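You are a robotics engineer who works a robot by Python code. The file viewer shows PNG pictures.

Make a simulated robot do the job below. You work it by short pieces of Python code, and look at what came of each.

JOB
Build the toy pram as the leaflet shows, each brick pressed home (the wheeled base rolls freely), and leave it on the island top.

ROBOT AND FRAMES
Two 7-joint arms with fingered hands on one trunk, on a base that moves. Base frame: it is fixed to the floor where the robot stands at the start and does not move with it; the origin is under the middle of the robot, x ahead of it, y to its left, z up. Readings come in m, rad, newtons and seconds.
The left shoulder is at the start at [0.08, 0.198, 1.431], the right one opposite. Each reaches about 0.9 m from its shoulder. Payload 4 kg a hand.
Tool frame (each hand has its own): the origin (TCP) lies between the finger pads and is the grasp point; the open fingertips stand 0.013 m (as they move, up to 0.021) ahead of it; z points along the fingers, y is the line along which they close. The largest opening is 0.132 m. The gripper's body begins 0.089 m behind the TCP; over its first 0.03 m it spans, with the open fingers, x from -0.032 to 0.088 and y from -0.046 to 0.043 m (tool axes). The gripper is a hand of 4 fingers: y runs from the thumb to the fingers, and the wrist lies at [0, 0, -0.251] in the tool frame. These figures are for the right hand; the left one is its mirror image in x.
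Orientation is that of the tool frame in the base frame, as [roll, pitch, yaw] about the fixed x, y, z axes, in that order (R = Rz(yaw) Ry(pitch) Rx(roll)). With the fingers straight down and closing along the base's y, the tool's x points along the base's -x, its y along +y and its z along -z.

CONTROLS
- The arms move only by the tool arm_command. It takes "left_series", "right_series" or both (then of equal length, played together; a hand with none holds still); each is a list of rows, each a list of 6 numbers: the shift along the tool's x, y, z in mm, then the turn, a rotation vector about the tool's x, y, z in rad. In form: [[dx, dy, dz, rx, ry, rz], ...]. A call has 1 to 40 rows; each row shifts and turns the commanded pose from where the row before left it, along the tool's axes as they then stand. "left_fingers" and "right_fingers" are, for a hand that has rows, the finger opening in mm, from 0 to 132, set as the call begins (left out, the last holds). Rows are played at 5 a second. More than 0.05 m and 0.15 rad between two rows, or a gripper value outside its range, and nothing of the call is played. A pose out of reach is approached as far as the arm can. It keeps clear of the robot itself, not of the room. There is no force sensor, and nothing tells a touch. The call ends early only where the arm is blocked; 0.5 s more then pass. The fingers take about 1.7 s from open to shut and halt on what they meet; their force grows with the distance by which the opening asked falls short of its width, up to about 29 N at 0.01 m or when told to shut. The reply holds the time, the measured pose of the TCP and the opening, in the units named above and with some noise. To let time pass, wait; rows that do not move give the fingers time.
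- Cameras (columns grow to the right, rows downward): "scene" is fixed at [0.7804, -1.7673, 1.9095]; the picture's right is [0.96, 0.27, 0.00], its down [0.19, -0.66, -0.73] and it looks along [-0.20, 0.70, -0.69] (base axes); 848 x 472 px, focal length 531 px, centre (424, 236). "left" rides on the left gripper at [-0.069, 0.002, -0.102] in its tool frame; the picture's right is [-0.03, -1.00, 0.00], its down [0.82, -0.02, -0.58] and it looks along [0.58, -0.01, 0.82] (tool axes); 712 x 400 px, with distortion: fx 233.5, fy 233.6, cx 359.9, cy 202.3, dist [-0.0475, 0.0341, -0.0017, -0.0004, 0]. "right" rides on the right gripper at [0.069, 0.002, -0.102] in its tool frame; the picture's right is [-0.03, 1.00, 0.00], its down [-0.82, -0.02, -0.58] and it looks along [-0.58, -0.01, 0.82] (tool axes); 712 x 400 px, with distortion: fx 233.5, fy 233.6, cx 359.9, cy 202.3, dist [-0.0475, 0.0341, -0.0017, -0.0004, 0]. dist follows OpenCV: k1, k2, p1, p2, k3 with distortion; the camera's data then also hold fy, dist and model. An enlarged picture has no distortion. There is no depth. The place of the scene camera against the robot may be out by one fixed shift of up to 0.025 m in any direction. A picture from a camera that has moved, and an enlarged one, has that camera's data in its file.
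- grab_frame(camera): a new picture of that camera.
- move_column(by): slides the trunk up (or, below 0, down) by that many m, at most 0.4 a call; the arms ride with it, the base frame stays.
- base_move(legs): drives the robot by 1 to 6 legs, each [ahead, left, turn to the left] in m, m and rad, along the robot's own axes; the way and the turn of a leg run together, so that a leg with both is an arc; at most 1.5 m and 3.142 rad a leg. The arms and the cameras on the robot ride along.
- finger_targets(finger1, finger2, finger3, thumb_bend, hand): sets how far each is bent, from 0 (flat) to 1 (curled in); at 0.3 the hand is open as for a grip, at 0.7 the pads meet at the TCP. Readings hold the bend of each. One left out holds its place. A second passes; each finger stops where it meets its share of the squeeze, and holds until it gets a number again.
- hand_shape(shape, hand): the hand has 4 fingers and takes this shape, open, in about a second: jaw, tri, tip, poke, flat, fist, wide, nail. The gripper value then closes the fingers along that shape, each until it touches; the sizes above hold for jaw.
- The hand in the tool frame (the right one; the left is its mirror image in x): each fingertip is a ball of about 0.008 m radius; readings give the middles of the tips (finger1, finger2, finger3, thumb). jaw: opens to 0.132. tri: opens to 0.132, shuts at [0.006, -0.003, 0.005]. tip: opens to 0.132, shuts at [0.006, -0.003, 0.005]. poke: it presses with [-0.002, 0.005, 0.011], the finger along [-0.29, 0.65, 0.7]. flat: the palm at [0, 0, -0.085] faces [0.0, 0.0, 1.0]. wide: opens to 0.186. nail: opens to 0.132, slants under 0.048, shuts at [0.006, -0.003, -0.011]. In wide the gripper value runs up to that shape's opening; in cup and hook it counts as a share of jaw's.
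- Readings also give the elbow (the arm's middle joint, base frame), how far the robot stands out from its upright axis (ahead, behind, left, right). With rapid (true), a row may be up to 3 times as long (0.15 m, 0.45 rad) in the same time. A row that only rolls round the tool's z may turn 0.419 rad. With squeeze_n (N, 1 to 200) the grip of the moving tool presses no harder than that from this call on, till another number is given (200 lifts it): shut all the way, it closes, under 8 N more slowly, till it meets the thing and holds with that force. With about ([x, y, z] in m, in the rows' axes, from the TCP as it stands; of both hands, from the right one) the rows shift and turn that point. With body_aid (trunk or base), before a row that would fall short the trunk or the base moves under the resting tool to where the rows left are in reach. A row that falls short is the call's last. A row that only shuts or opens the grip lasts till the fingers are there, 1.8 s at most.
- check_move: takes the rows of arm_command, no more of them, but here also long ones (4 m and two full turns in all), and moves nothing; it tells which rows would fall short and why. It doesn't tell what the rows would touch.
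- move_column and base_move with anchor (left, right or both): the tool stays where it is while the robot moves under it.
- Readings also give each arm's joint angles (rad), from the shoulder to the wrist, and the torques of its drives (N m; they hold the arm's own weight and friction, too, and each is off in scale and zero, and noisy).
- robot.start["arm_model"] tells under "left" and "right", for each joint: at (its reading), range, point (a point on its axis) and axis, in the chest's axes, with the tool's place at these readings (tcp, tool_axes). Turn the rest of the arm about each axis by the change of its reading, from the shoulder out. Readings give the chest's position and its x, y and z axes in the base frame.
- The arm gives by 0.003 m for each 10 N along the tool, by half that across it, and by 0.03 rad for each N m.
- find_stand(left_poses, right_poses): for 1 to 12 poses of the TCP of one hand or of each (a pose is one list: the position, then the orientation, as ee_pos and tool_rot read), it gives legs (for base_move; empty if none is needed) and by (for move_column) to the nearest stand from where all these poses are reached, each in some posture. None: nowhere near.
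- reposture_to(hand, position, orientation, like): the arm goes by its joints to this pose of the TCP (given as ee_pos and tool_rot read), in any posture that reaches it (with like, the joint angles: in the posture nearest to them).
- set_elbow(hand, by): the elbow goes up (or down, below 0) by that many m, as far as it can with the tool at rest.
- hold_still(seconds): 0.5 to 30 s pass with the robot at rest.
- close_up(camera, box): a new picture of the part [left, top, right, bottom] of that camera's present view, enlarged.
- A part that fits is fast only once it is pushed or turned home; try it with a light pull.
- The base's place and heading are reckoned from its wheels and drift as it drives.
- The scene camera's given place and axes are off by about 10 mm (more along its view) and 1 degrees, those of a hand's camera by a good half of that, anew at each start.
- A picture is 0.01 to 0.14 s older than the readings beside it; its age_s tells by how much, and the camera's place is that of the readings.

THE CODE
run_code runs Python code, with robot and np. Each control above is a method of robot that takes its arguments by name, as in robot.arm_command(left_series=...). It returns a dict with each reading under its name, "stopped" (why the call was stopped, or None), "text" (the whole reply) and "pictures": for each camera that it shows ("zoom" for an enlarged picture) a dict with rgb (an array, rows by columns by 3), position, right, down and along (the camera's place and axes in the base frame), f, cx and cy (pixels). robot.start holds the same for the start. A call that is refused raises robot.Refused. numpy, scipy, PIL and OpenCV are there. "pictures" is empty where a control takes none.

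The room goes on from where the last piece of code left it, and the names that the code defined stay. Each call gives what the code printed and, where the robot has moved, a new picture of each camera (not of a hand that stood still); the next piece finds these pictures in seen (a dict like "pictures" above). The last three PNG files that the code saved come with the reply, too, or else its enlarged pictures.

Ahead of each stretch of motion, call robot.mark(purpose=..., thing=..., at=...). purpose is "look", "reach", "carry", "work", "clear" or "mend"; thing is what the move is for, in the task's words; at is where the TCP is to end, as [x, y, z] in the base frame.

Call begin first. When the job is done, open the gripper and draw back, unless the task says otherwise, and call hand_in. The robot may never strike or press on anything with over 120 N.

Request:
begin()

```text
The code runs in /workdir/runs/start0.
time_s: 0.0
left_ee_pos: [0.6085, -0.02, 1.1448]
left_tool_rot: [-3.141, -0.001, 3.14]
left_opening: 0.1318
left_shape: jaw
left_bend: [0.3, 0.3, 0.3, 0.3]
left_fingertips: [[-0.0176, 0.0742, 0.0056], [0.0181, 0.0744, 0.0035], [0.0183, -0.0732, 0.006], [-0.0185, -0.074, 0.0053]]
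left_joint angles: [-0.393, 0.688, 0.642, 0.696, 1.962, 2.735, -2.36]
left_joint torques: [0.74, 20.51, 12.93, 6.6, 0.21, 0.06, 0.04]
left_elbow: [0.3339, 0.09, 1.2935]
right_ee_pos: [0.2631, -0.3778, 0.987]
right_tool_rot: [3.141, 0.001, -3.141]
right_opening: 0.1321
right_shape: jaw
right_bend: [0.3, 0.3, 0.3, 0.3]
right_fingertips: [[0.0179, 0.0747, 0.0052], [-0.0181, 0.0742, 0.0053], [-0.018, -0.0744, 0.0046], [0.018, -0.074, 0.0054]]
right_joint angles: [0.778, -0.695, 0.897, 1.799, 2.023, 2.665, -0.326]
right_joint torques: [-0.22, 3.3, 8.58, 6.03, -0.1, 0.02, 0.09]
right_elbow: [0.0519, -0.1699, 1.1448]
trunk travel left (down, up): [-0.84, 0.0]
robot x, y, heading: [-0.0024, 0.0025, -0.001]
stands out: [0.702, 0.275, 0.285, 0.46]
chest position: [0.0035, -0.0009, 1.4304]
chest axes: [[1.0, 0.0, -0.002], [0.0, 1.0, 0.0009], [0.002, -0.0009, 1.0]]
at 0 s; pictures: scene, right, left
```

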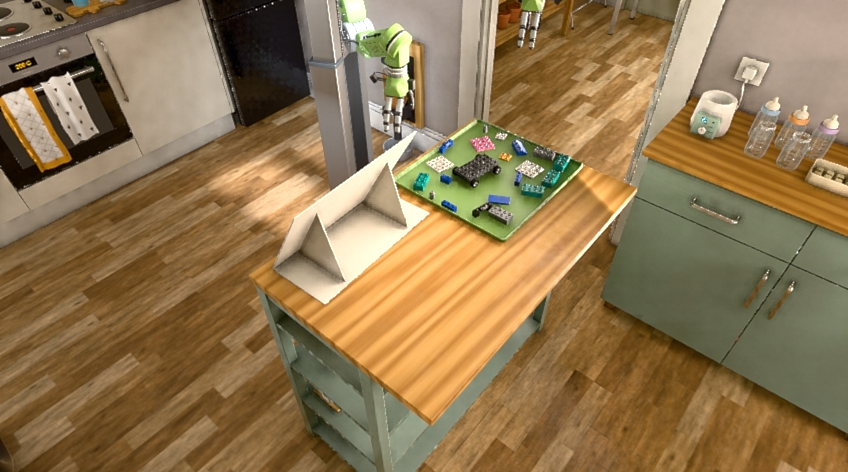

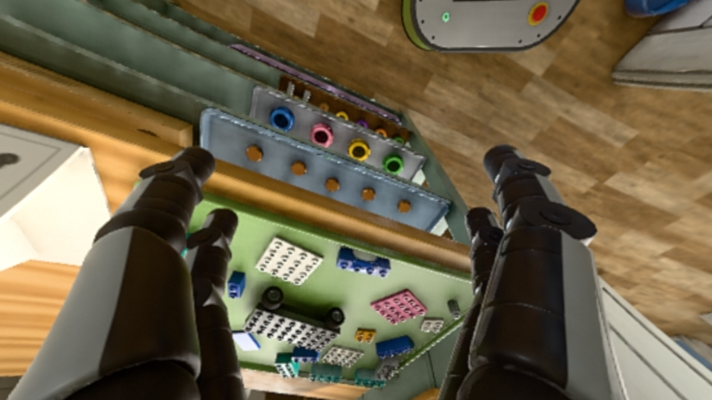

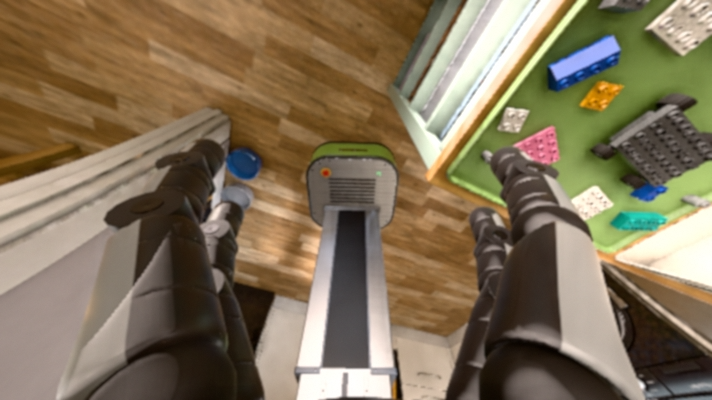

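```python
from PIL import Image
print(robot.start.keys())
for k,v in robot.start.items():
    if k not in('pictures','text'): print(k, v)
for k,p in robot.start['pictures'].items():
    print(k, {a:(b if a!='rgb' else b.shape) for a,b in p.items()})
r=robot.close_up(camera='scene', box=[380,100,600,250])
print({a:(b if a!='rgb' else b.shape) for a,b in r['pictures']['zoom'].items()})
r=robot.close_up(camera='scene', box=[240,110,460,320])
```

```text
dict_keys(['stopped', 'text', 'time_s', 'left_ee_pos', 'left_tool_rot', 'left_opening', 'left_shape', 'left_bend', 'left_fingertips', 'left_joint angles', 'left_joint torques', 'left_elbow', 'right_ee_pos', 'right_tool_rot', 'right_opening', 'right_shape', 'right_bend', 'right_fingertips', 'right_joint angles', 'right_joint torques', 'right_elbow', 'trunk travel left (down, up)', 'robot x, y, heading', 'stands out', 'chest position', 'chest axes', 'pictures', 'arm_model'])
stopped None
time_s 0.0
left_ee_pos [0.6085, -0.02, 1.1448]
left_tool_rot [-3.141, -0.001, 3.14]
left_opening 0.1318
left_shape jaw
left_bend [0.3, 0.3, 0.3, 0.3]
left_fingertips [[-0.0176, 0.0742, 0.0056], [0.0181, 0.0744, 0.0035], [0.0183, -0.0732, 0.006], [-0.0185, -0.074, 0.0053]]
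left_joint angles [-0.393, 0.688, 0.642, 0.696, 1.962, 2.735, -2.36]
left_joint torques [0.74, 20.51, 12.93, 6.6, 0.21, 0.06, 0.04]
left_elbow [0.3339, 0.09, 1.2935]
right_ee_pos [0.2631, -0.3778, 0.987]
right_tool_rot [3.141, 0.001, -3.141]
right_opening 0.1321
right_shape jaw
right_bend [0.3, 0.3, 0.3, 0.3]
right_fingertips [[0.0179, 0.0747, 0.0052], [-0.0181, 0.0742, 0.0053], [-0.018, -0.0744, 0.0046], [0.018, -0.074, 0.0054]]
right_joint angles [0.778, -0.695, 0.897, 1.799, 2.023, 2.665, -0.326]
right_joint torques [-0.22, 3.3, 8.58, 6.03, -0.1, 0.02, 0.09]
right_elbow [0.0519, -0.1699, 1.1448]
trunk travel left (down, up) [-0.84, 0.0]
robot x, y, heading [-0.0024, 0.0025, -0.001]
stands out [0.702, 0.275, 0.285, 0.46]
chest position [0.0035, -0.0009, 1.4304]
chest axes [[1.0, 0.0, -0.002], [0.0, 1.0, 0.0009], [0.002, -0.0009, 1.0]]
arm_model {'left': {'at': [-0.39218, 0.68766, 0.64246, 0.69604, 1.96105, 2.73545, -2.35899], 'range': [[-1.8675, 1.8675], [-1.15192, 2.16421], [-0.45379, 1.65806], [0.03491, 2.56563], [-2.86234, 2.86234], [-2.86234, 2.86234], [-3.00197, 3.00197]], 'point': [[0.0769, 0.199, 0.1002], [0.0771, 0.1989, 0.0001], [0.1759, 0.158, -0.1294], [0.3346, 0.0924, -0.1341], [0.4302, 0.0528, -0.1233], [0.6022, -0.0183, -0.0317], [0.6024, -0.0184, -0.1017]], 'axis': [[-0.002, 0.0009, 1.0], [-0.3822, -0.9241, 0.0001], [-0.3822, -0.9241, 0.0001], [-0.3822, -0.9241, 0.0001], [-0.8291, 0.3429, -0.4417], [-0.6156, 0.6112, 0.4975], [-0.0032, 0.0011, 1.0]], 'slides': [False, False, False, False, False, False, False], 'tcp': [0.603, -0.0186, -0.283], 'tool_axes': [[-1.0, 0.0, -0.0032], [0.0, 1.0, -0.0011], [0.0032, -0.0011, -1.0]]}, 'right': {'at': [0.77772, -0.69447, 0.8971, 1.79856, 2.02284, 2.66599, -0.32603], 'range': [[-1.8675, 1.8675], [-1.15192, 2.16421],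 [-0.45379, 1.65806], [0.03491, 2.56563], [-2.86234, 2.86234], [-2.86234, 2.86234], [-3.00197, 3.00197]], 'point': [[0.0769, -0.1961, 0.1005], [0.0771, -0.1962, 0.0005], [0.0008, -0.1209, -0.1288], [0.0504, -0.1695, -0.2859], [0.1243, -0.2423, -0.2777], [0.2585, -0.3746, -0.1907], [0.2587, -0.3746, -0.2607]], 'axis': [[0.002, -0.0009, -1.0], [-0.7016, -0.7125, -0.0007], [-0.7016, -0.7125, -0.0007], [-0.7016, -0.7125, -0.0007], [0.6467, -0.6372, 0.4192], [0.8219, -0.2779, -0.4973], [0.0032, -0.001, -1.0]], 'slides': [False, False, False, False, False, False, False], 'tcp': [0.2593, -0.3748, -0.4421], 'tool_axes': [[-1.0, 0.0, -0.0032], [0.0, 1.0, -0.001], [0.0032, -0.001, -1.0]]}}
scene {'position': array([ 0.7804, -1.7673,  1.9095]), 'right': array([0.9617, 0.274 , 0.    ]), 'down': array([ 0.1886, -0.6619, -0.7255]), 'along': array([-0.1988,  0.6977, -0.6882]), 'f': 531.4, 'cx': 424.0, 'cy': 236.0, 'age_s': 0.062, 'rgb': (472, 848, 3)}
right {'position': array([ 0.195 , -0.375 ,  1.0883]), 'right': array([0.0259, 0.9997, 0.0018]), 'down': array([ 0.8171, -0.0222,  0.576 ]), 'along': array([ 0.5758, -0.0135, -0.8174]), 'f': 233.5, 'cx': 359.9, 'cy': 202.3, 'fy': 233.6, 'dist': array([-0.0475,  0.0341, -0.0017, -0.0004,  0.    ]), 'model': 'radial', 'age_s': 0.02, 'rgb': (400, 712, 3)}
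left {'position': array([ 0.6776, -0.0187,  1.2471]), 'right': array([ 0.025 , -0.9997, -0.0019]), 'down': array([-0.8151, -0.0214,  0.579 ]), 'along': array([-0.5788, -0.0129, -0.8153]), 'f': 233.5, 'cx': 359.9, 'cy': 202.3, 'fy': 233.6, 'dist': array([-0.0475,  0.0341, -0.0017, -0.0004,  0.    ]), 'model': 'radial', 'age_s': 0.035, 'rgb': (400, 712, 3)}
{'position': array([ 0.7804, -1.7673,  1.9095]), 'right': array([0.9617, 0.274 , 0.    ]), 'down': array([ 0.1886, -0.6619, -0.7255]), 'along': array([-0.1988,  0.6977, -0.6882]), 'f': 1672.0, 'cx': 216.3, 'cy': 427.9, 'age_s': 0.062, 'rgb': (472, 848, 3)}
at 0 s; pictures: 002_zoom.png, 003_zoom.png
```

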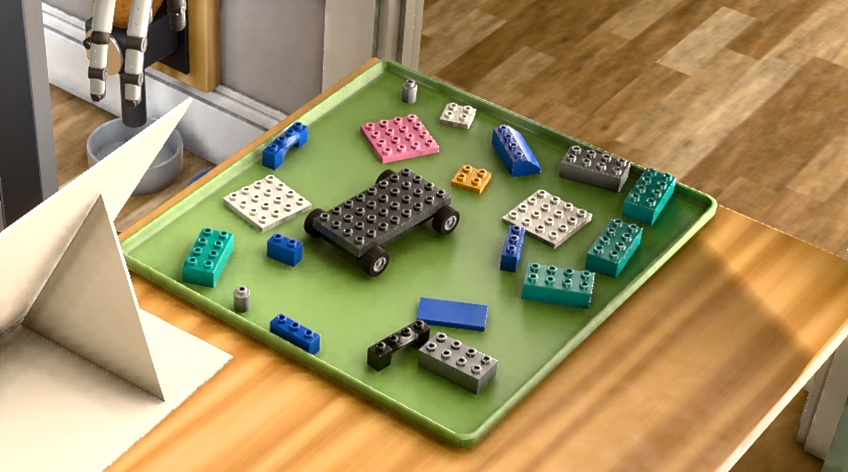

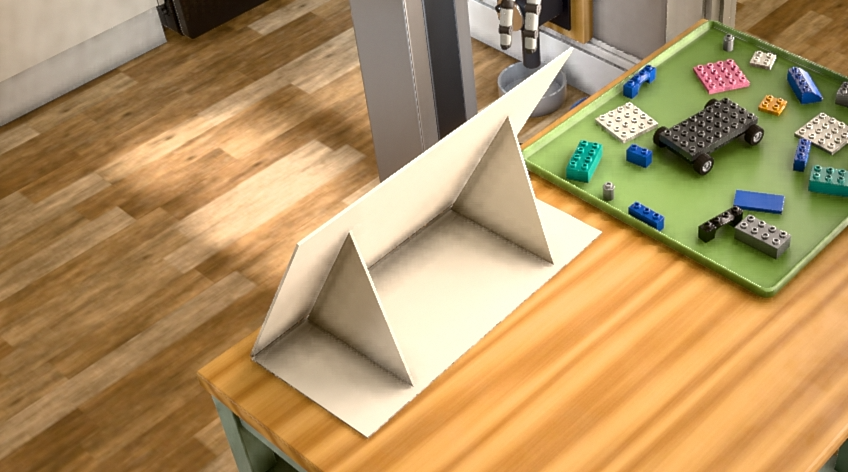

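```python
import cv2, json
from scipy.spatial.transform import Rotation as Rot
def ray(p,u,v):
    if p.get('dist') is not None and np.any(p.get('dist')):
        K=np.array([[p['f'],0,p['cx']],[0,p.get('fy',p['f']),p['cy']],[0,0,1]])
        x,y=cv2.undistortPoints(np.array([[[u,v]]],float),K,np.array(p['dist'])).ravel()
    else:
        x=(u-p['cx'])/p['f']; y=(v-p['cy'])/p.get('fy',p['f'])
    d=x*np.array(p['right'])+y*np.array(p['down'])+np.array(p['along'])
    return np.array(p['position']), d/np.linalg.norm(d)
def onz(p,u,v,z):
    o,d=ray(p,u,v); return o+d*(z-o[2])/d[2]
def proj(p,X):
    X=np.atleast_2d(X)-np.array(p['position'])
    c=np.stack([X@p['right'],X@p['down'],X@p['along']],1)
    x=c[:,0]/c[:,2]; y=c[:,1]/c[:,2]
    if p.get('dist') is not None and np.any(p.get('dist')):
        k1,k2,p1,p2,k3=p['dist']; r2=x*x+y*y; f=1+k1*r2+k2*r2*r2+k3*r2**3
        x,y=x*f+2*p1*x*y+p2*(r2+2*x*x), y*f+p1*(r2+2*y*y)+2*p2*x*y
    return np.stack([x*p['f']+p['cx'],y*p.get('fy',p['f'])+p['cy']],1)
def tri(obs):
    A=np.zeros((3,3));b=np.zeros(3);R=[]
    for p,u,v in obs:
        o,d=ray(p,u,v);M=np.eye(3)-np.outer(d,d);A+=M;b+=M@o;R.append((o,M))
    X=np.linalg.solve(A,b)
    return X,[round(float(np.linalg.norm(M@(X-o))),4) for o,M in R]
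S0=robot.start['pictures']
zs=robot.close_up(camera='scene', box=[380,100,600,250])['pictures']['zoom']
zr=robot.close_up(camera='right', box=[200,200,480,400])['pictures']['zoom']
zl=robot.close_up(camera='left', box=[420,0,712,260])['pictures']['zoom']
zr2=robot.close_up(camera='right', box=[0,100,200,300])['pictures']['zoom']
```

```text
at 0 s; pictures: 005_zoom.png, 006_zoom.png, 007_zoom.png
```

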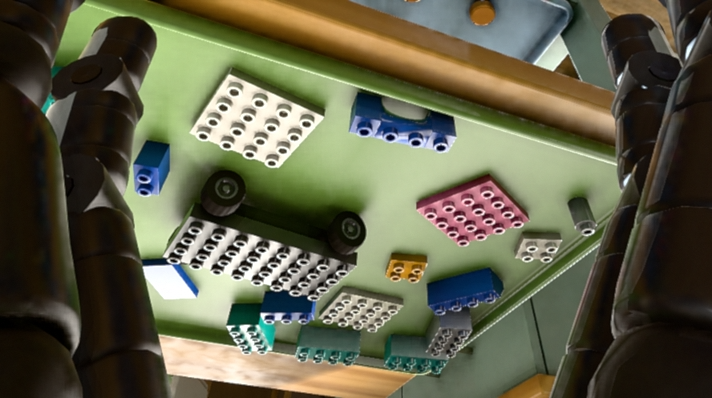

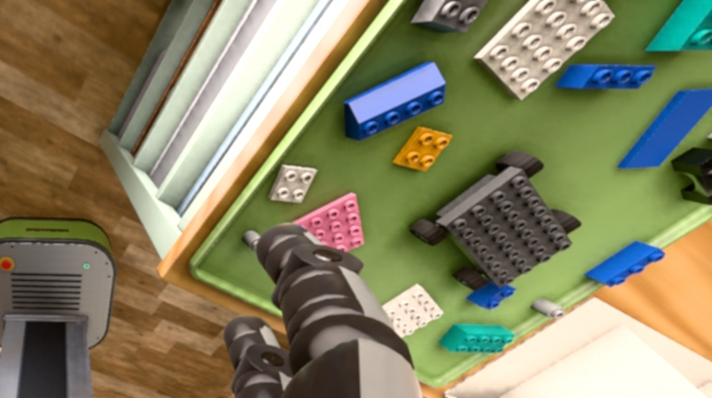

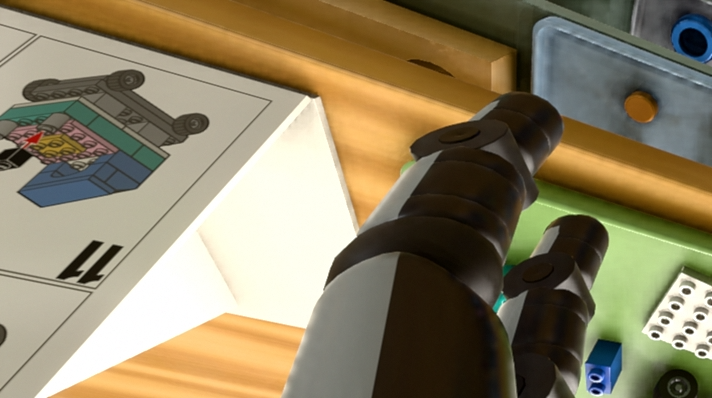

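```python
print(tri([(zs,471,177),(zr,407,269),(zl,424,149)]))
print(tri([(zr,407,269),(zl,424,149)]))
print(tri([(zs,458,113),(zr,538,248),(zl,294,184)]))
print(tri([(zr,538,248),(zl,294,184)]))
print(tri([(zs,268,200),(zr,257,120),(zl,412,310)]))
sc=S0['scene']
for z in (0.80,0.82,0.84):
  print(z)
  for n,(u,v) in dict(isl_left=(250,275),isl_front=(431,421),isl_right=(637,190),tray_near=(477,119),tray_l=(395,180),tray_f=(503,240),tray_r=(583,165),st_a=(275,268),st_b=(325,303),st_c=(429,213)).items():
    print(n,onz(sc,u,v,z).round(3))
```

```text
(array([ 0.62794517, -0.35611536,  0.90717109]), [0.0275, 0.0249, 0.0109])
(array([ 0.61778928, -0.37134282,  0.89005641]), [0.0055, 0.0055])
(array([ 0.59659444, -0.24608338,  0.90920225]), [0.0267, 0.0255, 0.0103])
(array([ 0.58381663, -0.26032485,  0.8913271 ]), [0.0054, 0.0054])
(array([ 0.43884204, -0.45108507,  0.90647675]), [0.0283, 0.029, 0.0051])
0.8
isl_left [ 0.032 -0.93   0.8  ]
isl_front [ 0.638 -1.212  0.8  ]
isl_right [ 1.083 -0.233  0.8  ]
tray_near [0.477 0.061 0.8  ]
tray_l [ 0.289 -0.403  0.8  ]
tray_f [ 0.693 -0.594  0.8  ]
tray_r [ 0.9   -0.138  0.8  ]
st_a [ 0.087 -0.887  0.8  ]
st_b [ 0.276 -0.966  0.8  ]
st_c [ 0.446 -0.536  0.8  ]
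0.82
isl_left [ 0.046 -0.945  0.82 ]
isl_front [ 0.641 -1.222  0.82 ]
isl_right [ 1.077 -0.261  0.82 ]
tray_near [0.483 0.028 0.82 ]
tray_l [ 0.297 -0.427  0.82 ]
tray_f [ 0.695 -0.615  0.82 ]
tray_r [ 0.898 -0.168  0.82 ]
st_a [ 0.1   -0.902  0.82 ]
st_b [ 0.285 -0.98   0.82 ]
st_c [ 0.452 -0.558  0.82 ]
0.84
isl_left [ 0.059 -0.96   0.84 ]
isl_front [ 0.643 -1.232  0.84 ]
isl_right [ 1.072 -0.288  0.84 ]
tray_near [ 0.488 -0.005  0.84 ]
tray_l [ 0.306 -0.452  0.84 ]
tray_f [ 0.697 -0.636  0.84 ]
tray_r [ 0.896 -0.197  0.84 ]
st_a [ 0.112 -0.918  0.84 ]
st_b [ 0.295 -0.995  0.84 ]
st_c [ 0.458 -0.58   0.84 ]
at 0 s; pictures: none, as the robot has not moved
```

```python
from scipy.optimize import least_squares
# features: (scene zoom, right zoom, left zoom)
F={'orange':((471,175),(407,270),(426,150)),'w22':((458,112),(538,249),(295,184)),'w44':((267,198),(257,122),(412,310)),
   'w44b':((548,213),(362,311),None),'b12':((285,242),(146,184),(497,297)),'b13':((513,238),(290,316),(615,76)),'teal':((209,246),None,(487,345)),'slope':((512,140),(467,303),(404,113))}
for k,(a,b,c) in F.items():
    if b and c:
        X,res=tri([(zr,*b),(zl,*c)]); print(k,X.round(3),res, 'scene at that z',onz(zs,*a,X[2]).round(3))
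# stud pitch as scale: 4x4 plate corners in right zoom
for z in (0.86,0.87,0.88,0.89):
    P=[onz(zr,u,v,z) for u,v in [(231,72),(325,115),(277,168),(190,133)]]
    print(z,[round(np.linalg.norm(P[i]-P[(i+1)%4]),4) for i in range(4)])
R0=S0['right'];L0=S0['left']
print('near corner',onz(L0,427,179,0.875), 'edge pts',onz(L0,575,10,0.875))
print('edge R',onz(R0,0,62,0.875),onz(R0,470,255,0.875))
print('stand corner',onz(R0,88,148,0.878))
print('base front',onz(L0,352,143,0.1),onz(L0,308,200,0.25),onz(L0,398,200,0.25))
```

```text
orange [ 0.617 -0.372  0.892] [0.0051, 0.0051] scene at that z [ 0.638 -0.29   0.892]
w22 [ 0.584 -0.261  0.892] [0.0052, 0.0052] scene at that z [ 0.604 -0.175  0.892]
w44 [ 0.43  -0.472  0.886] [0.0007, 0.0007] scene at that z [ 0.44  -0.381  0.886]
b12 [ 0.462 -0.545  0.905] [0.0056, 0.0056] scene at that z [ 0.482 -0.473  0.905]
b13 [ 0.678 -0.483  0.902] [0.006, 0.006] scene at that z [ 0.698 -0.401  0.902]
slope [ 0.648 -0.319  0.907] [0.0045, 0.0045] scene at that z [ 0.671 -0.236  0.907]
0.86 [np.float64(0.0746), np.float64(0.0785), np.float64(0.0744), np.float64(0.0778)]
0.87 [np.float64(0.0713), np.float64(0.075), np.float64(0.0712), np.float64(0.0744)]
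0.88 [np.float64(0.068), np.float64(0.0716), np.float64(0.0679), np.float64(0.071)]
0.89 [np.float64(0.0648), np.float64(0.0682), np.float64(0.0646), np.float64(0.0676)]
near corner [ 0.46888685 -0.14613671  0.875     ] edge pts [ 0.70877958 -0.28149405  0.875     ]
edge R [ 0.21156254 -0.64213142  0.875     ] [ 0.43643498 -0.23216919  0.875     ]
stand corner [ 0.27413489 -0.63341638  0.878     ]
base front [0.23376907 0.01277489 0.1       ] [-0.02282037  0.23642876  0.25      ] [-0.01042833 -0.23242436  0.25      ]
at 0 s; pictures: none, as the robot has not moved
```

```python
from scipy.spatial.transform import Slerp
scc=dict(sc); scc['position']=np.array(sc['position'])+np.array([-0.02,-0.082,0])
th=np.radians(-27); U=np.array([np.cos(th),np.sin(th),0]); V=np.array([-np.sin(th),np.cos(th),0])
for n,(u,v) in dict(isl_left=(250,275),isl_front=(431,421),isl_right=(637,190),tray_near=(477,119),tray_l=(395,180),tray_f=(503,240),tray_r=(583,165),st_a=(275,268),st_b=(325,303),st_c=(429,213)).items():
    X=onz(scc,u,v,0.885);print(n,X.round(3),round(X@U,3),round(X@V,3))
def onplane(p,u,v,n,c):
    o,d=ray(p,u,v); return o+d*(c-o@n)/(d@n)
va=onz(scc,275,268,0.885)@V; vc=onz(scc,429,213,0.885)@V
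TL=onplane(scc,415,131,V,vc);TR=onplane(scc,296,217,V,va);print(TL,TL@U,TR,TR@U)

def Rof(rpy): return Rot.from_euler('xyz',rpy).as_matrix()
def rpy(R): return Rot.from_matrix(R).as_euler('xyz')
def meas(r,h): return np.array(r[h+'_ee_pos']),Rof(r[h+'_tool_rot'])
CMD={h:meas(robot.start,h) for h in('left','right')}
LAST=robot.start
def rows_of(poses,start):
    p,R=start;out=[]
    for q,Q in poses:
        out.append([float(x) for x in np.r_[R.T@(q-p)*1000,Rot.from_matrix(R.T@Q).as_rotvec()]]);p,R=q,Q
    return out
def dense(start,wps,blend=0.04,n=60):
    # polyline with rounded corners; orientation is slerped between the waypoints
    W=[start]+list(wps);P=[np.array(w[0],float) for w in W]
    sl=Slerp(np.arange(len(W)),Rot.from_matrix(np.array([w[1] for w in W])))
    bl=blend if hasattr(blend,'__len__') else [blend]*len(W)
    pts=[];ts=[]
    def lin(t):
        i=min(int(t),len(P)-2);return P[i]+(t-i)*(P[i+1]-P[i])
    L=[max(np.linalg.norm(P[i+1]-P[i]),1e-6) for i in range(len(P)-1)]
    T=np.linspace(0,len(P)-1,n*(len(P)-1)+1)
    for t in T:
        k=int(round(t));x=lin(t)
        if 0<k<len(P)-1:
            a=min(0.5,bl[k-1]/L[k-1]);b=min(0.5,bl[k-1]/L[k])
            if a>0 and -a<=t-k<=b:
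                s=0.5*(t-k+a)/a if t<k else 0.5+0.5*(t-k)/b
                x=(1-s)**2*lin(k-a)+2*s*(1-s)*P[k]+s*s*lin(k+b)
        pts.append(x)
    return np.array(pts),sl(T)
def plan(start,wps,v=0.042,w=0.13,blend=0.04,vend=0.012,vstart=0.018,acc=0.016,nrows=None):
    pts,rs=dense(start,wps,blend)
    dl=np.linalg.norm(np.diff(pts,axis=0),axis=1);da=(rs[:-1].inv()*rs[1:]).magnitude()
    ds=np.maximum(dl,da*v/w);s=np.r_[0,np.cumsum(ds)];sm=(s[1:]+s[:-1])/2
    sp=np.minimum(v,np.minimum(np.sqrt(vstart**2+2*acc*sm),np.sqrt(vend**2+2*acc*(s[-1]-sm))))
    t=np.r_[0,np.cumsum(ds/sp+1e-9)];N=max(1,int(np.ceil(t[-1])))
    if nrows: N=max(N,nrows)
    tt=np.linspace(0,t[-1],N+1)[1:];idx=np.interp(tt,t,np.arange(len(t)))
    sl=Slerp(np.arange(len(t)),rs)
    return [(np.array([np.interp(i,np.arange(len(t)),pts[:,k]) for k in range(3)]),sl(i).as_matrix()) for i in idx]
def status(r,hs=('right',)):
    for h in hs:
        p,R=meas(r,h);q,Q=CMD[h]
        print(h,'t',r['time_s'],'pos',p.round(4),'err mm',((p-q)*1000).round(1),'rot err',Rot.from_matrix(R@Q.T).as_rotvec().round(4),'open',r[h+'_opening'],'stop',r['stopped'])
def play(h,poses,fingers=None,**kw):
    global LAST
    a={h+'_series':rows_of(poses,CMD[h])}
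    if fingers is not None:a[h+'_fingers']=fingers
    r=robot.arm_command(**a,**kw);LAST=r;CMD[h]=poses[-1];status(r,(h,));return r
def go(h,wps,fingers=None,kw={},**k):
    return play(h,plan(CMD[h],wps,**k),fingers,**kw)
def chk(h,wps,**k):
    r=robot.check_move(**{h+'_series':rows_of(plan(CMD[h],wps,**k),CMD[h])});print(r['text']);return r
def Rdown(yaw): # fingers down; yaw 0 = start orientation
    return Rot.from_euler('z',yaw).as_matrix()@np.diag([-1.,1,-1])
Lc=(TL+TR+onz(scc,275,268,0.885)+np.array([0.274,-0.633,0.885]))/4;print('leaflet centre',Lc)
az=np.radians(-38);el=np.radians(35)
vd=np.array([np.cos(az)*np.cos(el),np.sin(az)*np.cos(el),-np.sin(el)])
Cpos=Lc-0.37*vd
tilt=np.radians(90-35-15)
Rl=Rot.from_euler('z',az).as_matrix()@Rot.from_euler('y',-tilt).as_matrix()@np.diag([-1.,1,-1])
pl=Cpos-Rl@np.array([0.069,0.002,-0.102]);print(pl,Rl[:,2])
chk('right',[(pl,Rl)])
```

```text
isl_left [ 0.07  -1.076  0.885] 0.551 -0.927
isl_front [ 0.629 -1.337  0.885] 1.167 -0.905
isl_right [ 1.039 -0.433  0.885] 1.123 0.086
tray_near [ 0.48  -0.161  0.885] 0.501 0.074
tray_l [ 0.306 -0.589  0.885] 0.54 -0.386
tray_f [ 0.68  -0.766  0.885] 0.954 -0.374
tray_r [ 0.871 -0.345  0.885] 0.933 0.088
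st_a [ 0.121 -1.036  0.885] 0.578 -0.868
st_b [ 0.295 -1.109  0.885] 0.766 -0.854
st_c [ 0.452 -0.712  0.885] 0.726 -0.43
[ 0.4048044  -0.68840564  1.14174592] 0.6732129800571826 [ 0.26794698 -1.11109338  1.16352875] 0.7431683464971323
leaflet centre [ 0.26682694 -0.86712328  1.01881867]
[ 0.12007773 -0.75500827  1.19725776] [ 0.50652355 -0.39573957 -0.76604444]
every row is in reach
right fingertips at the last pose, as now bent (base frame): [[0.156, -0.688, 1.182], [0.178, -0.705, 1.205], [0.087, -0.821, 1.206], [0.065, -0.805, 1.182]]
at 0 s; pictures: scene
```

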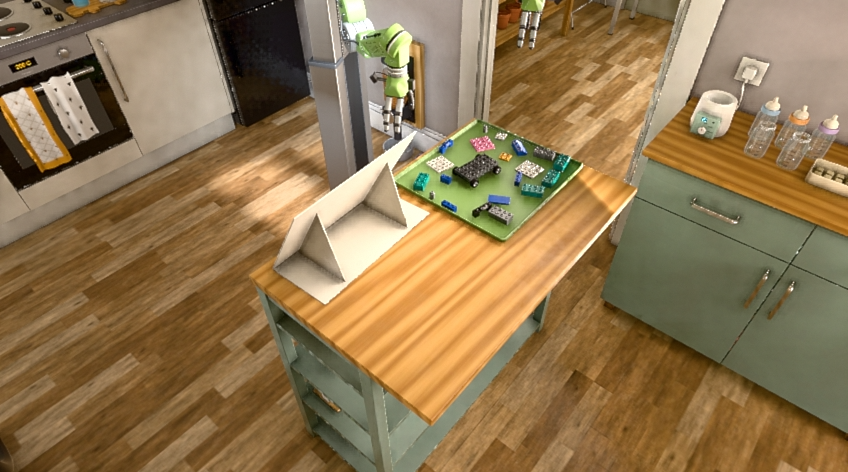

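```python
robot.mark(purpose='look',thing='leaflet',at=pl.tolist())
r=go('right',[(pl,Rl)])
```

```text
right t 3.5 pos [ 0.1191 -0.7518  1.1965] err mm [-1.   3.2 -0.8] rot err [0.0003 0.0012 0.0003] open 0.1321 stop None
at 4 s; pictures: scene, right
```

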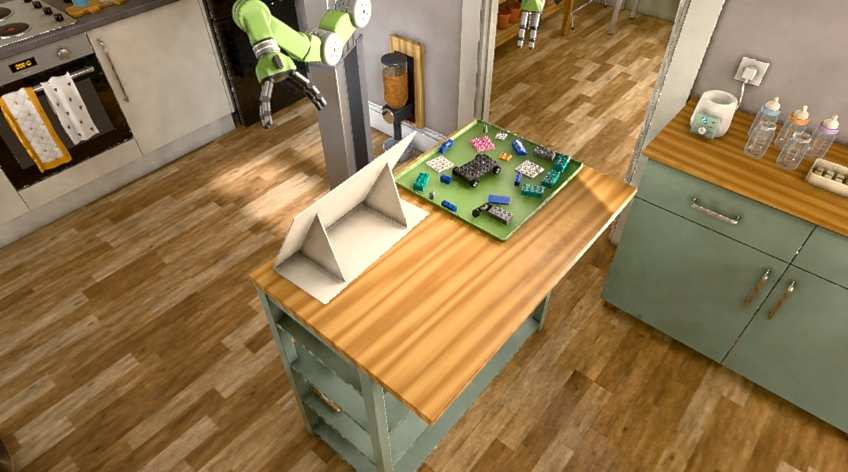

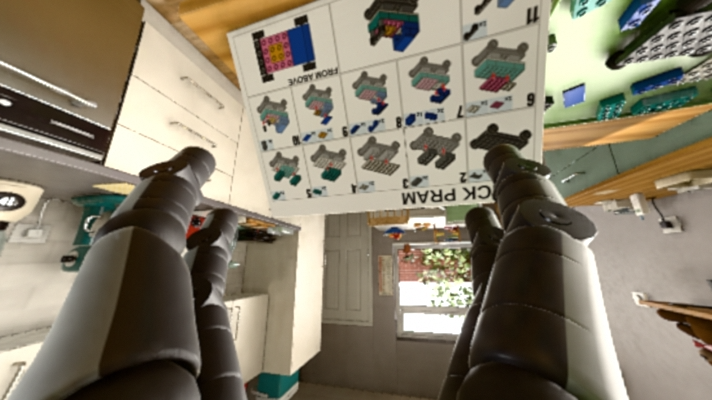

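```python
def zoom(cam,box): return robot.close_up(camera=cam,box=[float(b) for b in box])['pictures']['zoom']
def save(a,n,rot=False,s=1):
    if isinstance(a,dict):a=a['rgb']
    a=np.ascontiguousarray(a)
    if rot:a=a[::-1,::-1]
    if s!=1:a=cv2.resize(a,None,fx=s,fy=s,interpolation=cv2.INTER_CUBIC)
    Image.fromarray(a).save(n)
LK=seen['right']
Z=[]
for y0 in (-5,50,105,160):
    for x0 in (220,330,440):
        Z.append(zoom('right',[x0,max(y0,0),x0+118,max(y0,0)+66]))
# rectify on the leaflet's plane: mosaic in a virtual camera looking square at it
cor=[(228,33),(275,216)]
z=zoom('right',[200,0,580,225]);save(z,'all.png',True,2)
```

```text
at 4 s; pictures: all.png
```

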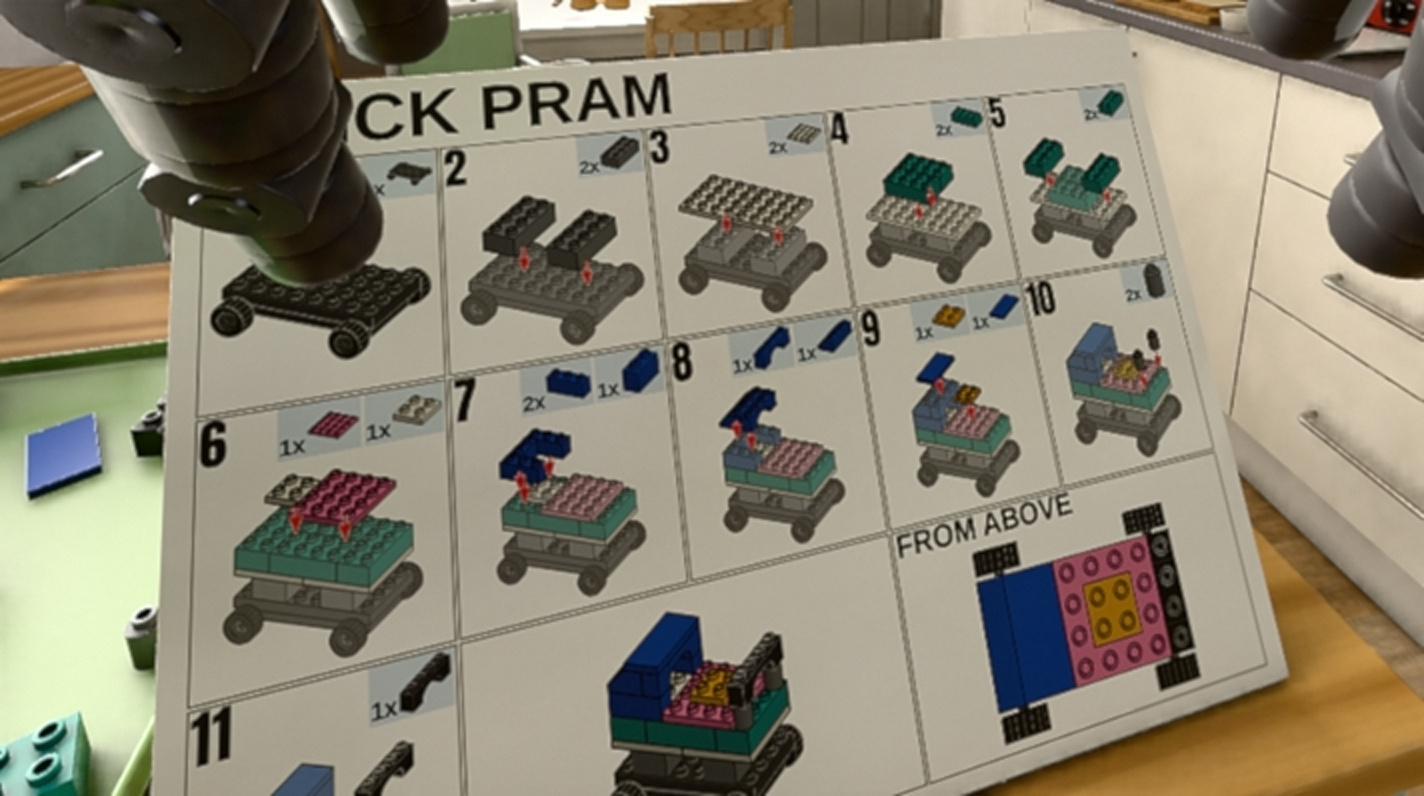

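```python
def panel(cx,cy,w=100,name='p.png'):
    h=w*400/712
    z=zoom('right',[cx-w/2,max(0,cy-h/2),cx+w/2,max(0,cy-h/2)+h]);save(z,name,True,2);return z
P={}
P[2]=panel(434,152,110,'s2.png');P[3]=panel(380,158,110,'s3.png');P[4]=panel(308,168,110,'s45.png')
```

```text
at 4 s; pictures: s2.png, s3.png, s45.png
```

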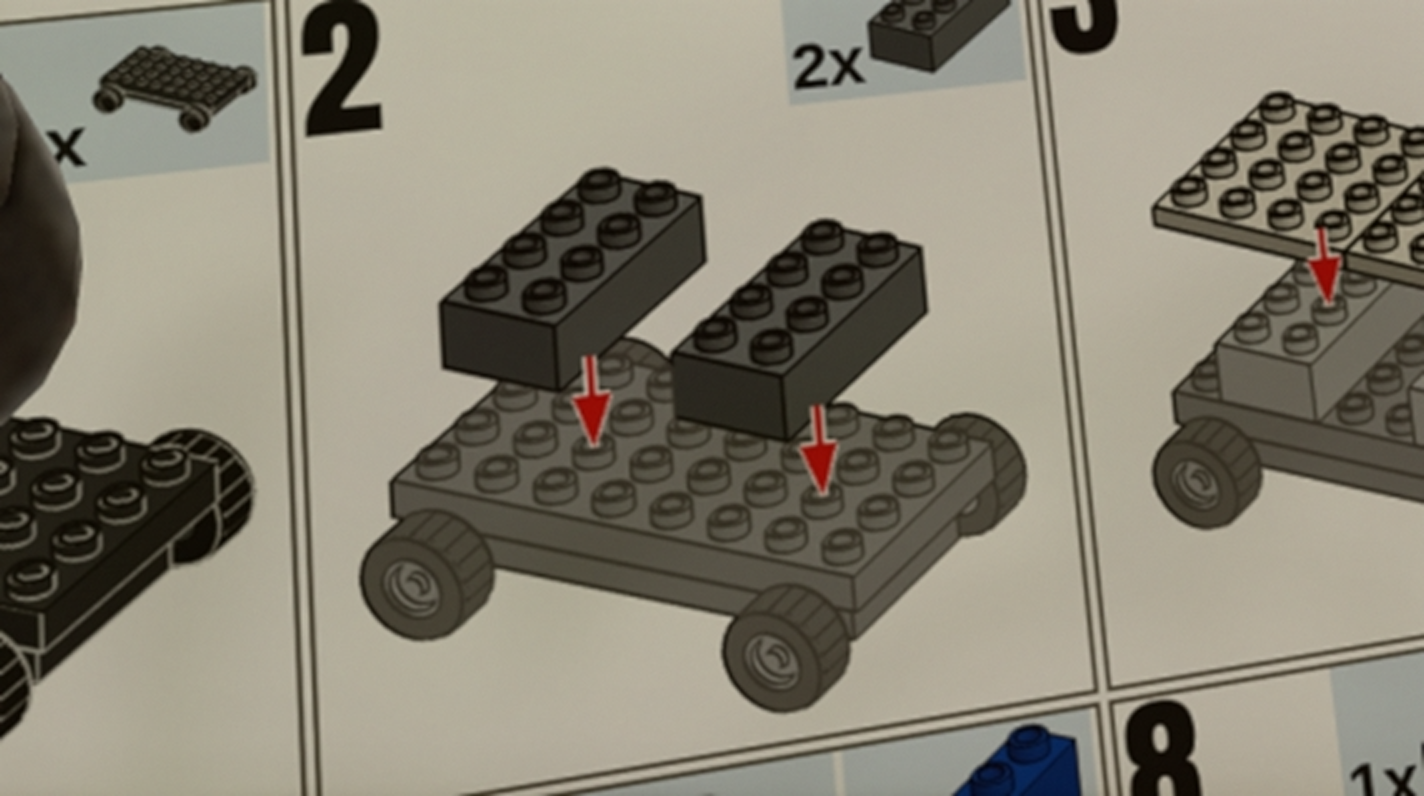

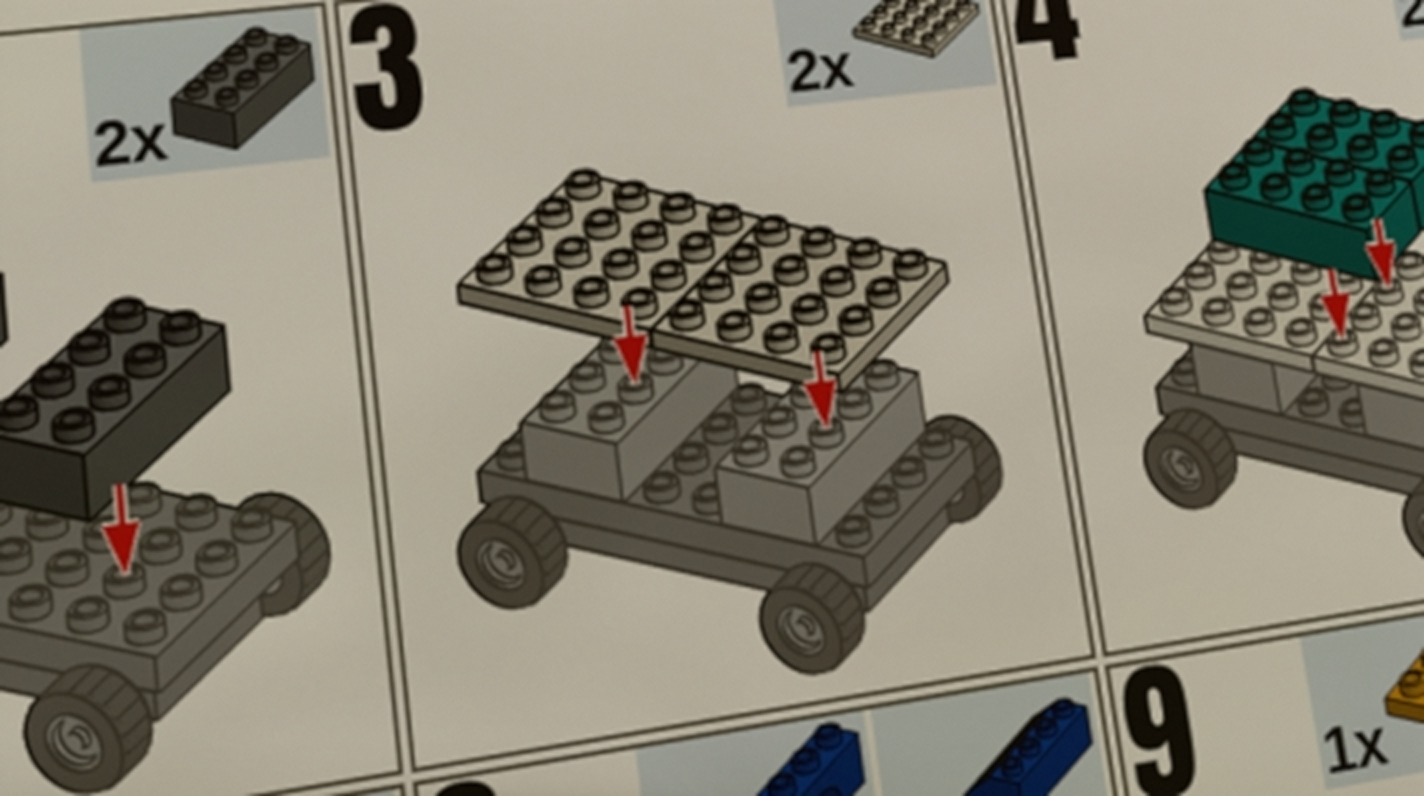

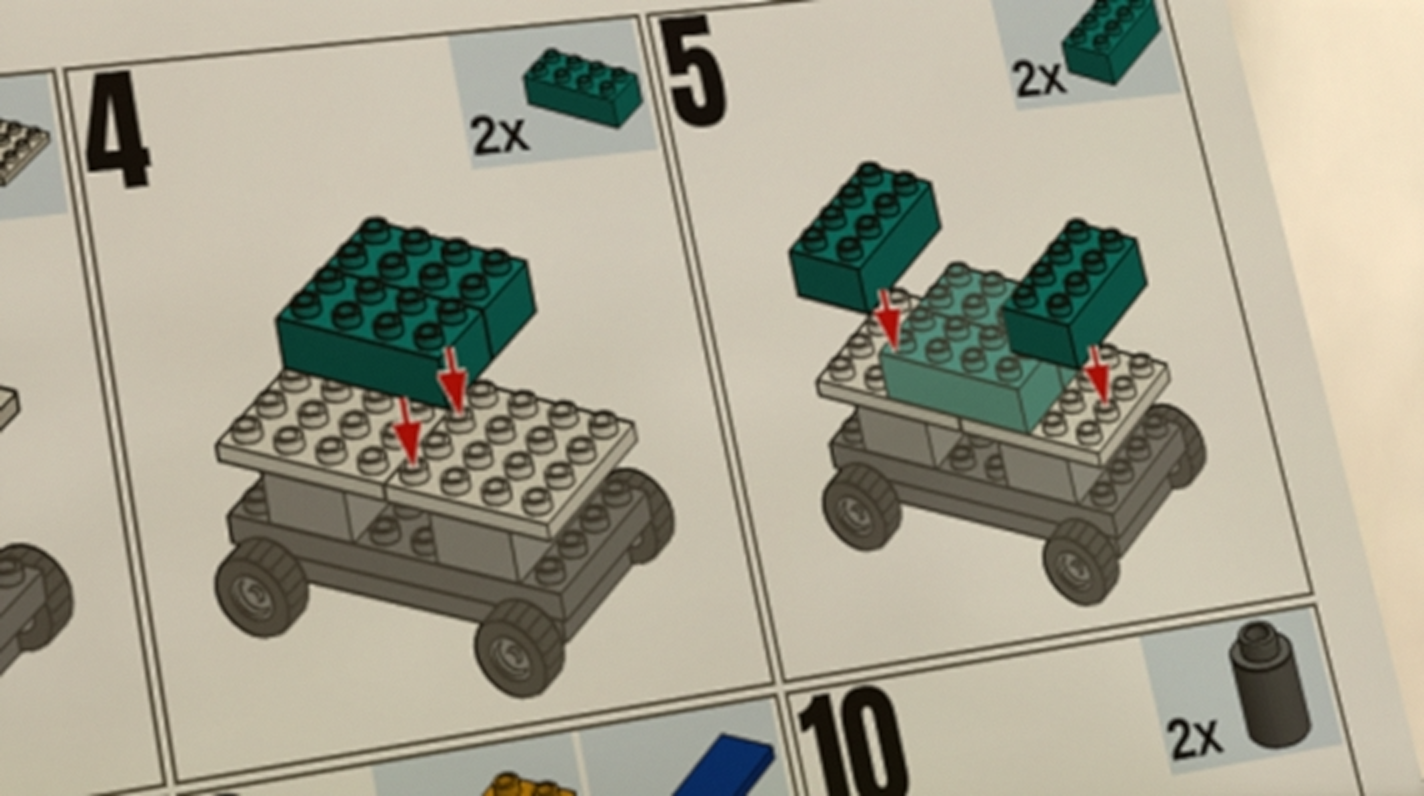

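```python
P[6]=panel(500,72,125,'s6.png');P[7]=panel(430,85,120,'s7.png');P[8]=panel(370,98,110,'s8.png')
```

```text
at 4 s; pictures: s6.png, s7.png, s8.png
```

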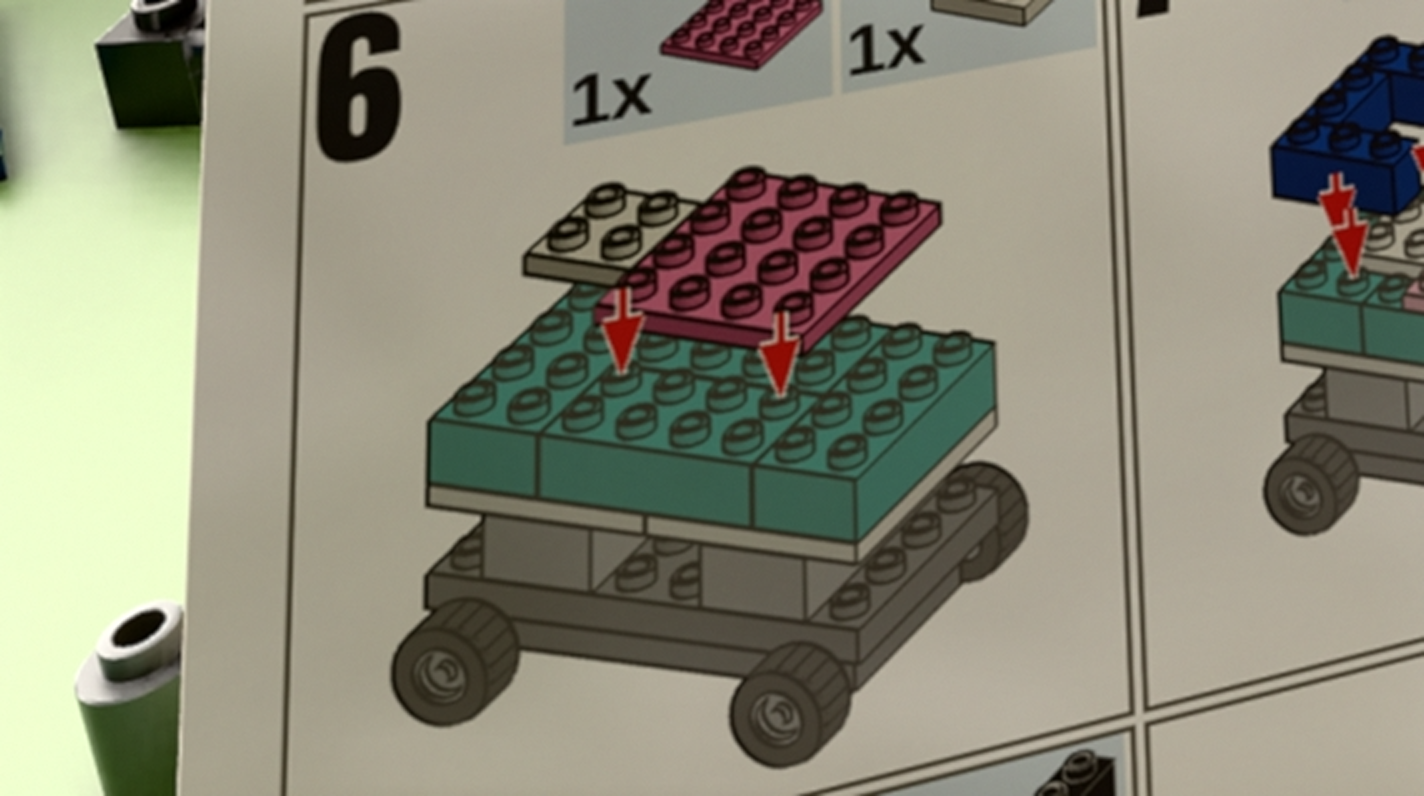

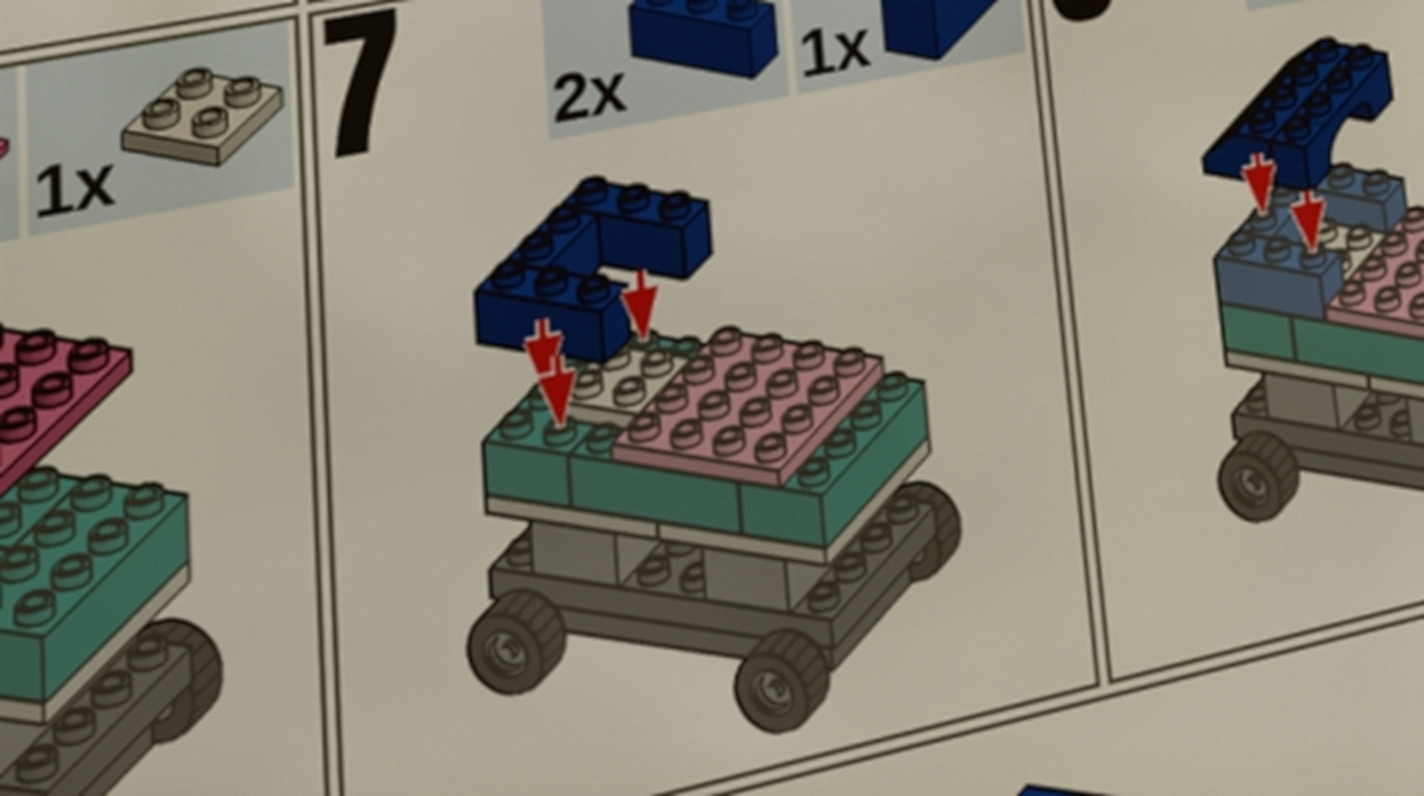

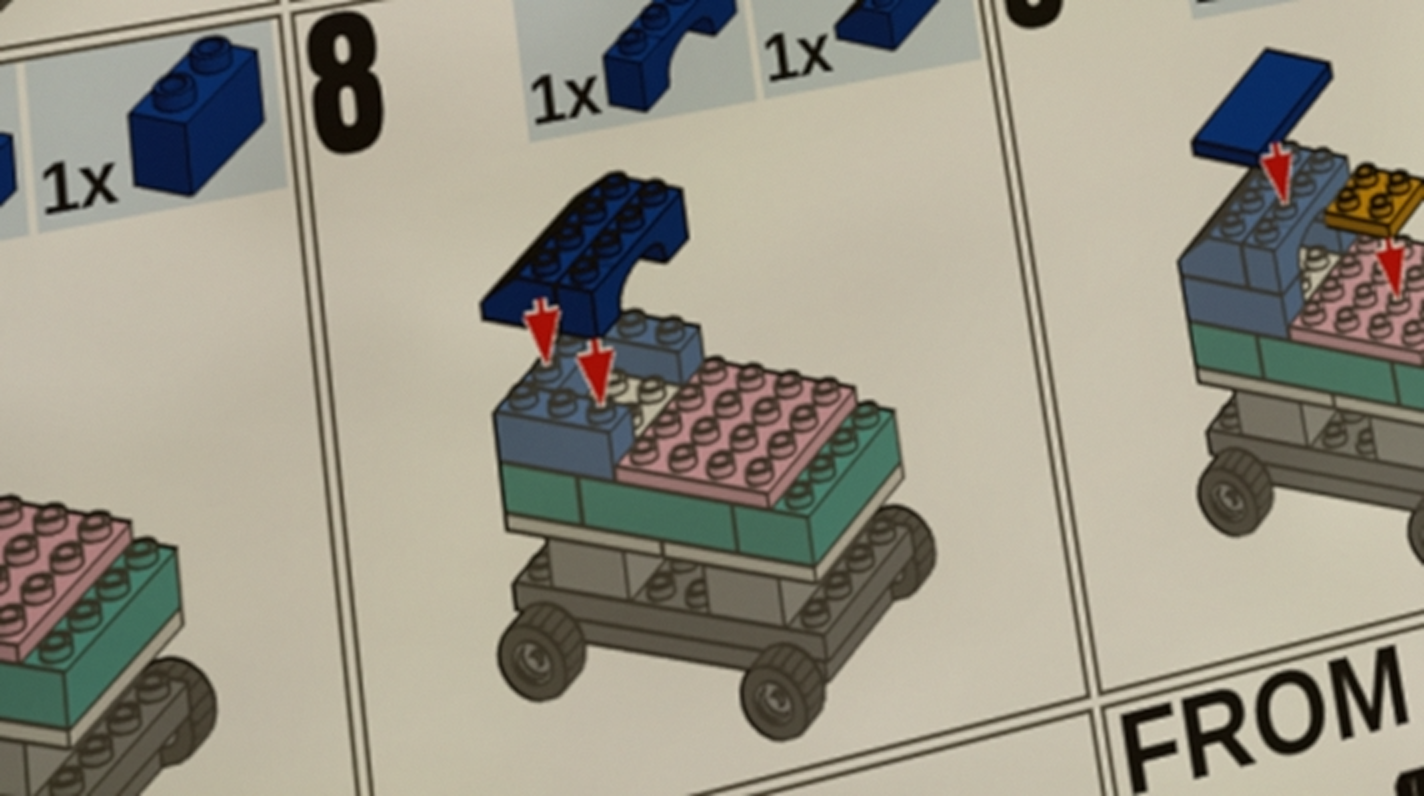

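```python
P[9]=panel(298,112,110,'s9.png');P[10]=panel(390,28,110,'sf.png');P[11]=panel(285,50,130,'st.png')
```

```text
at 4 s; pictures: s9.png, sf.png, st.png
```

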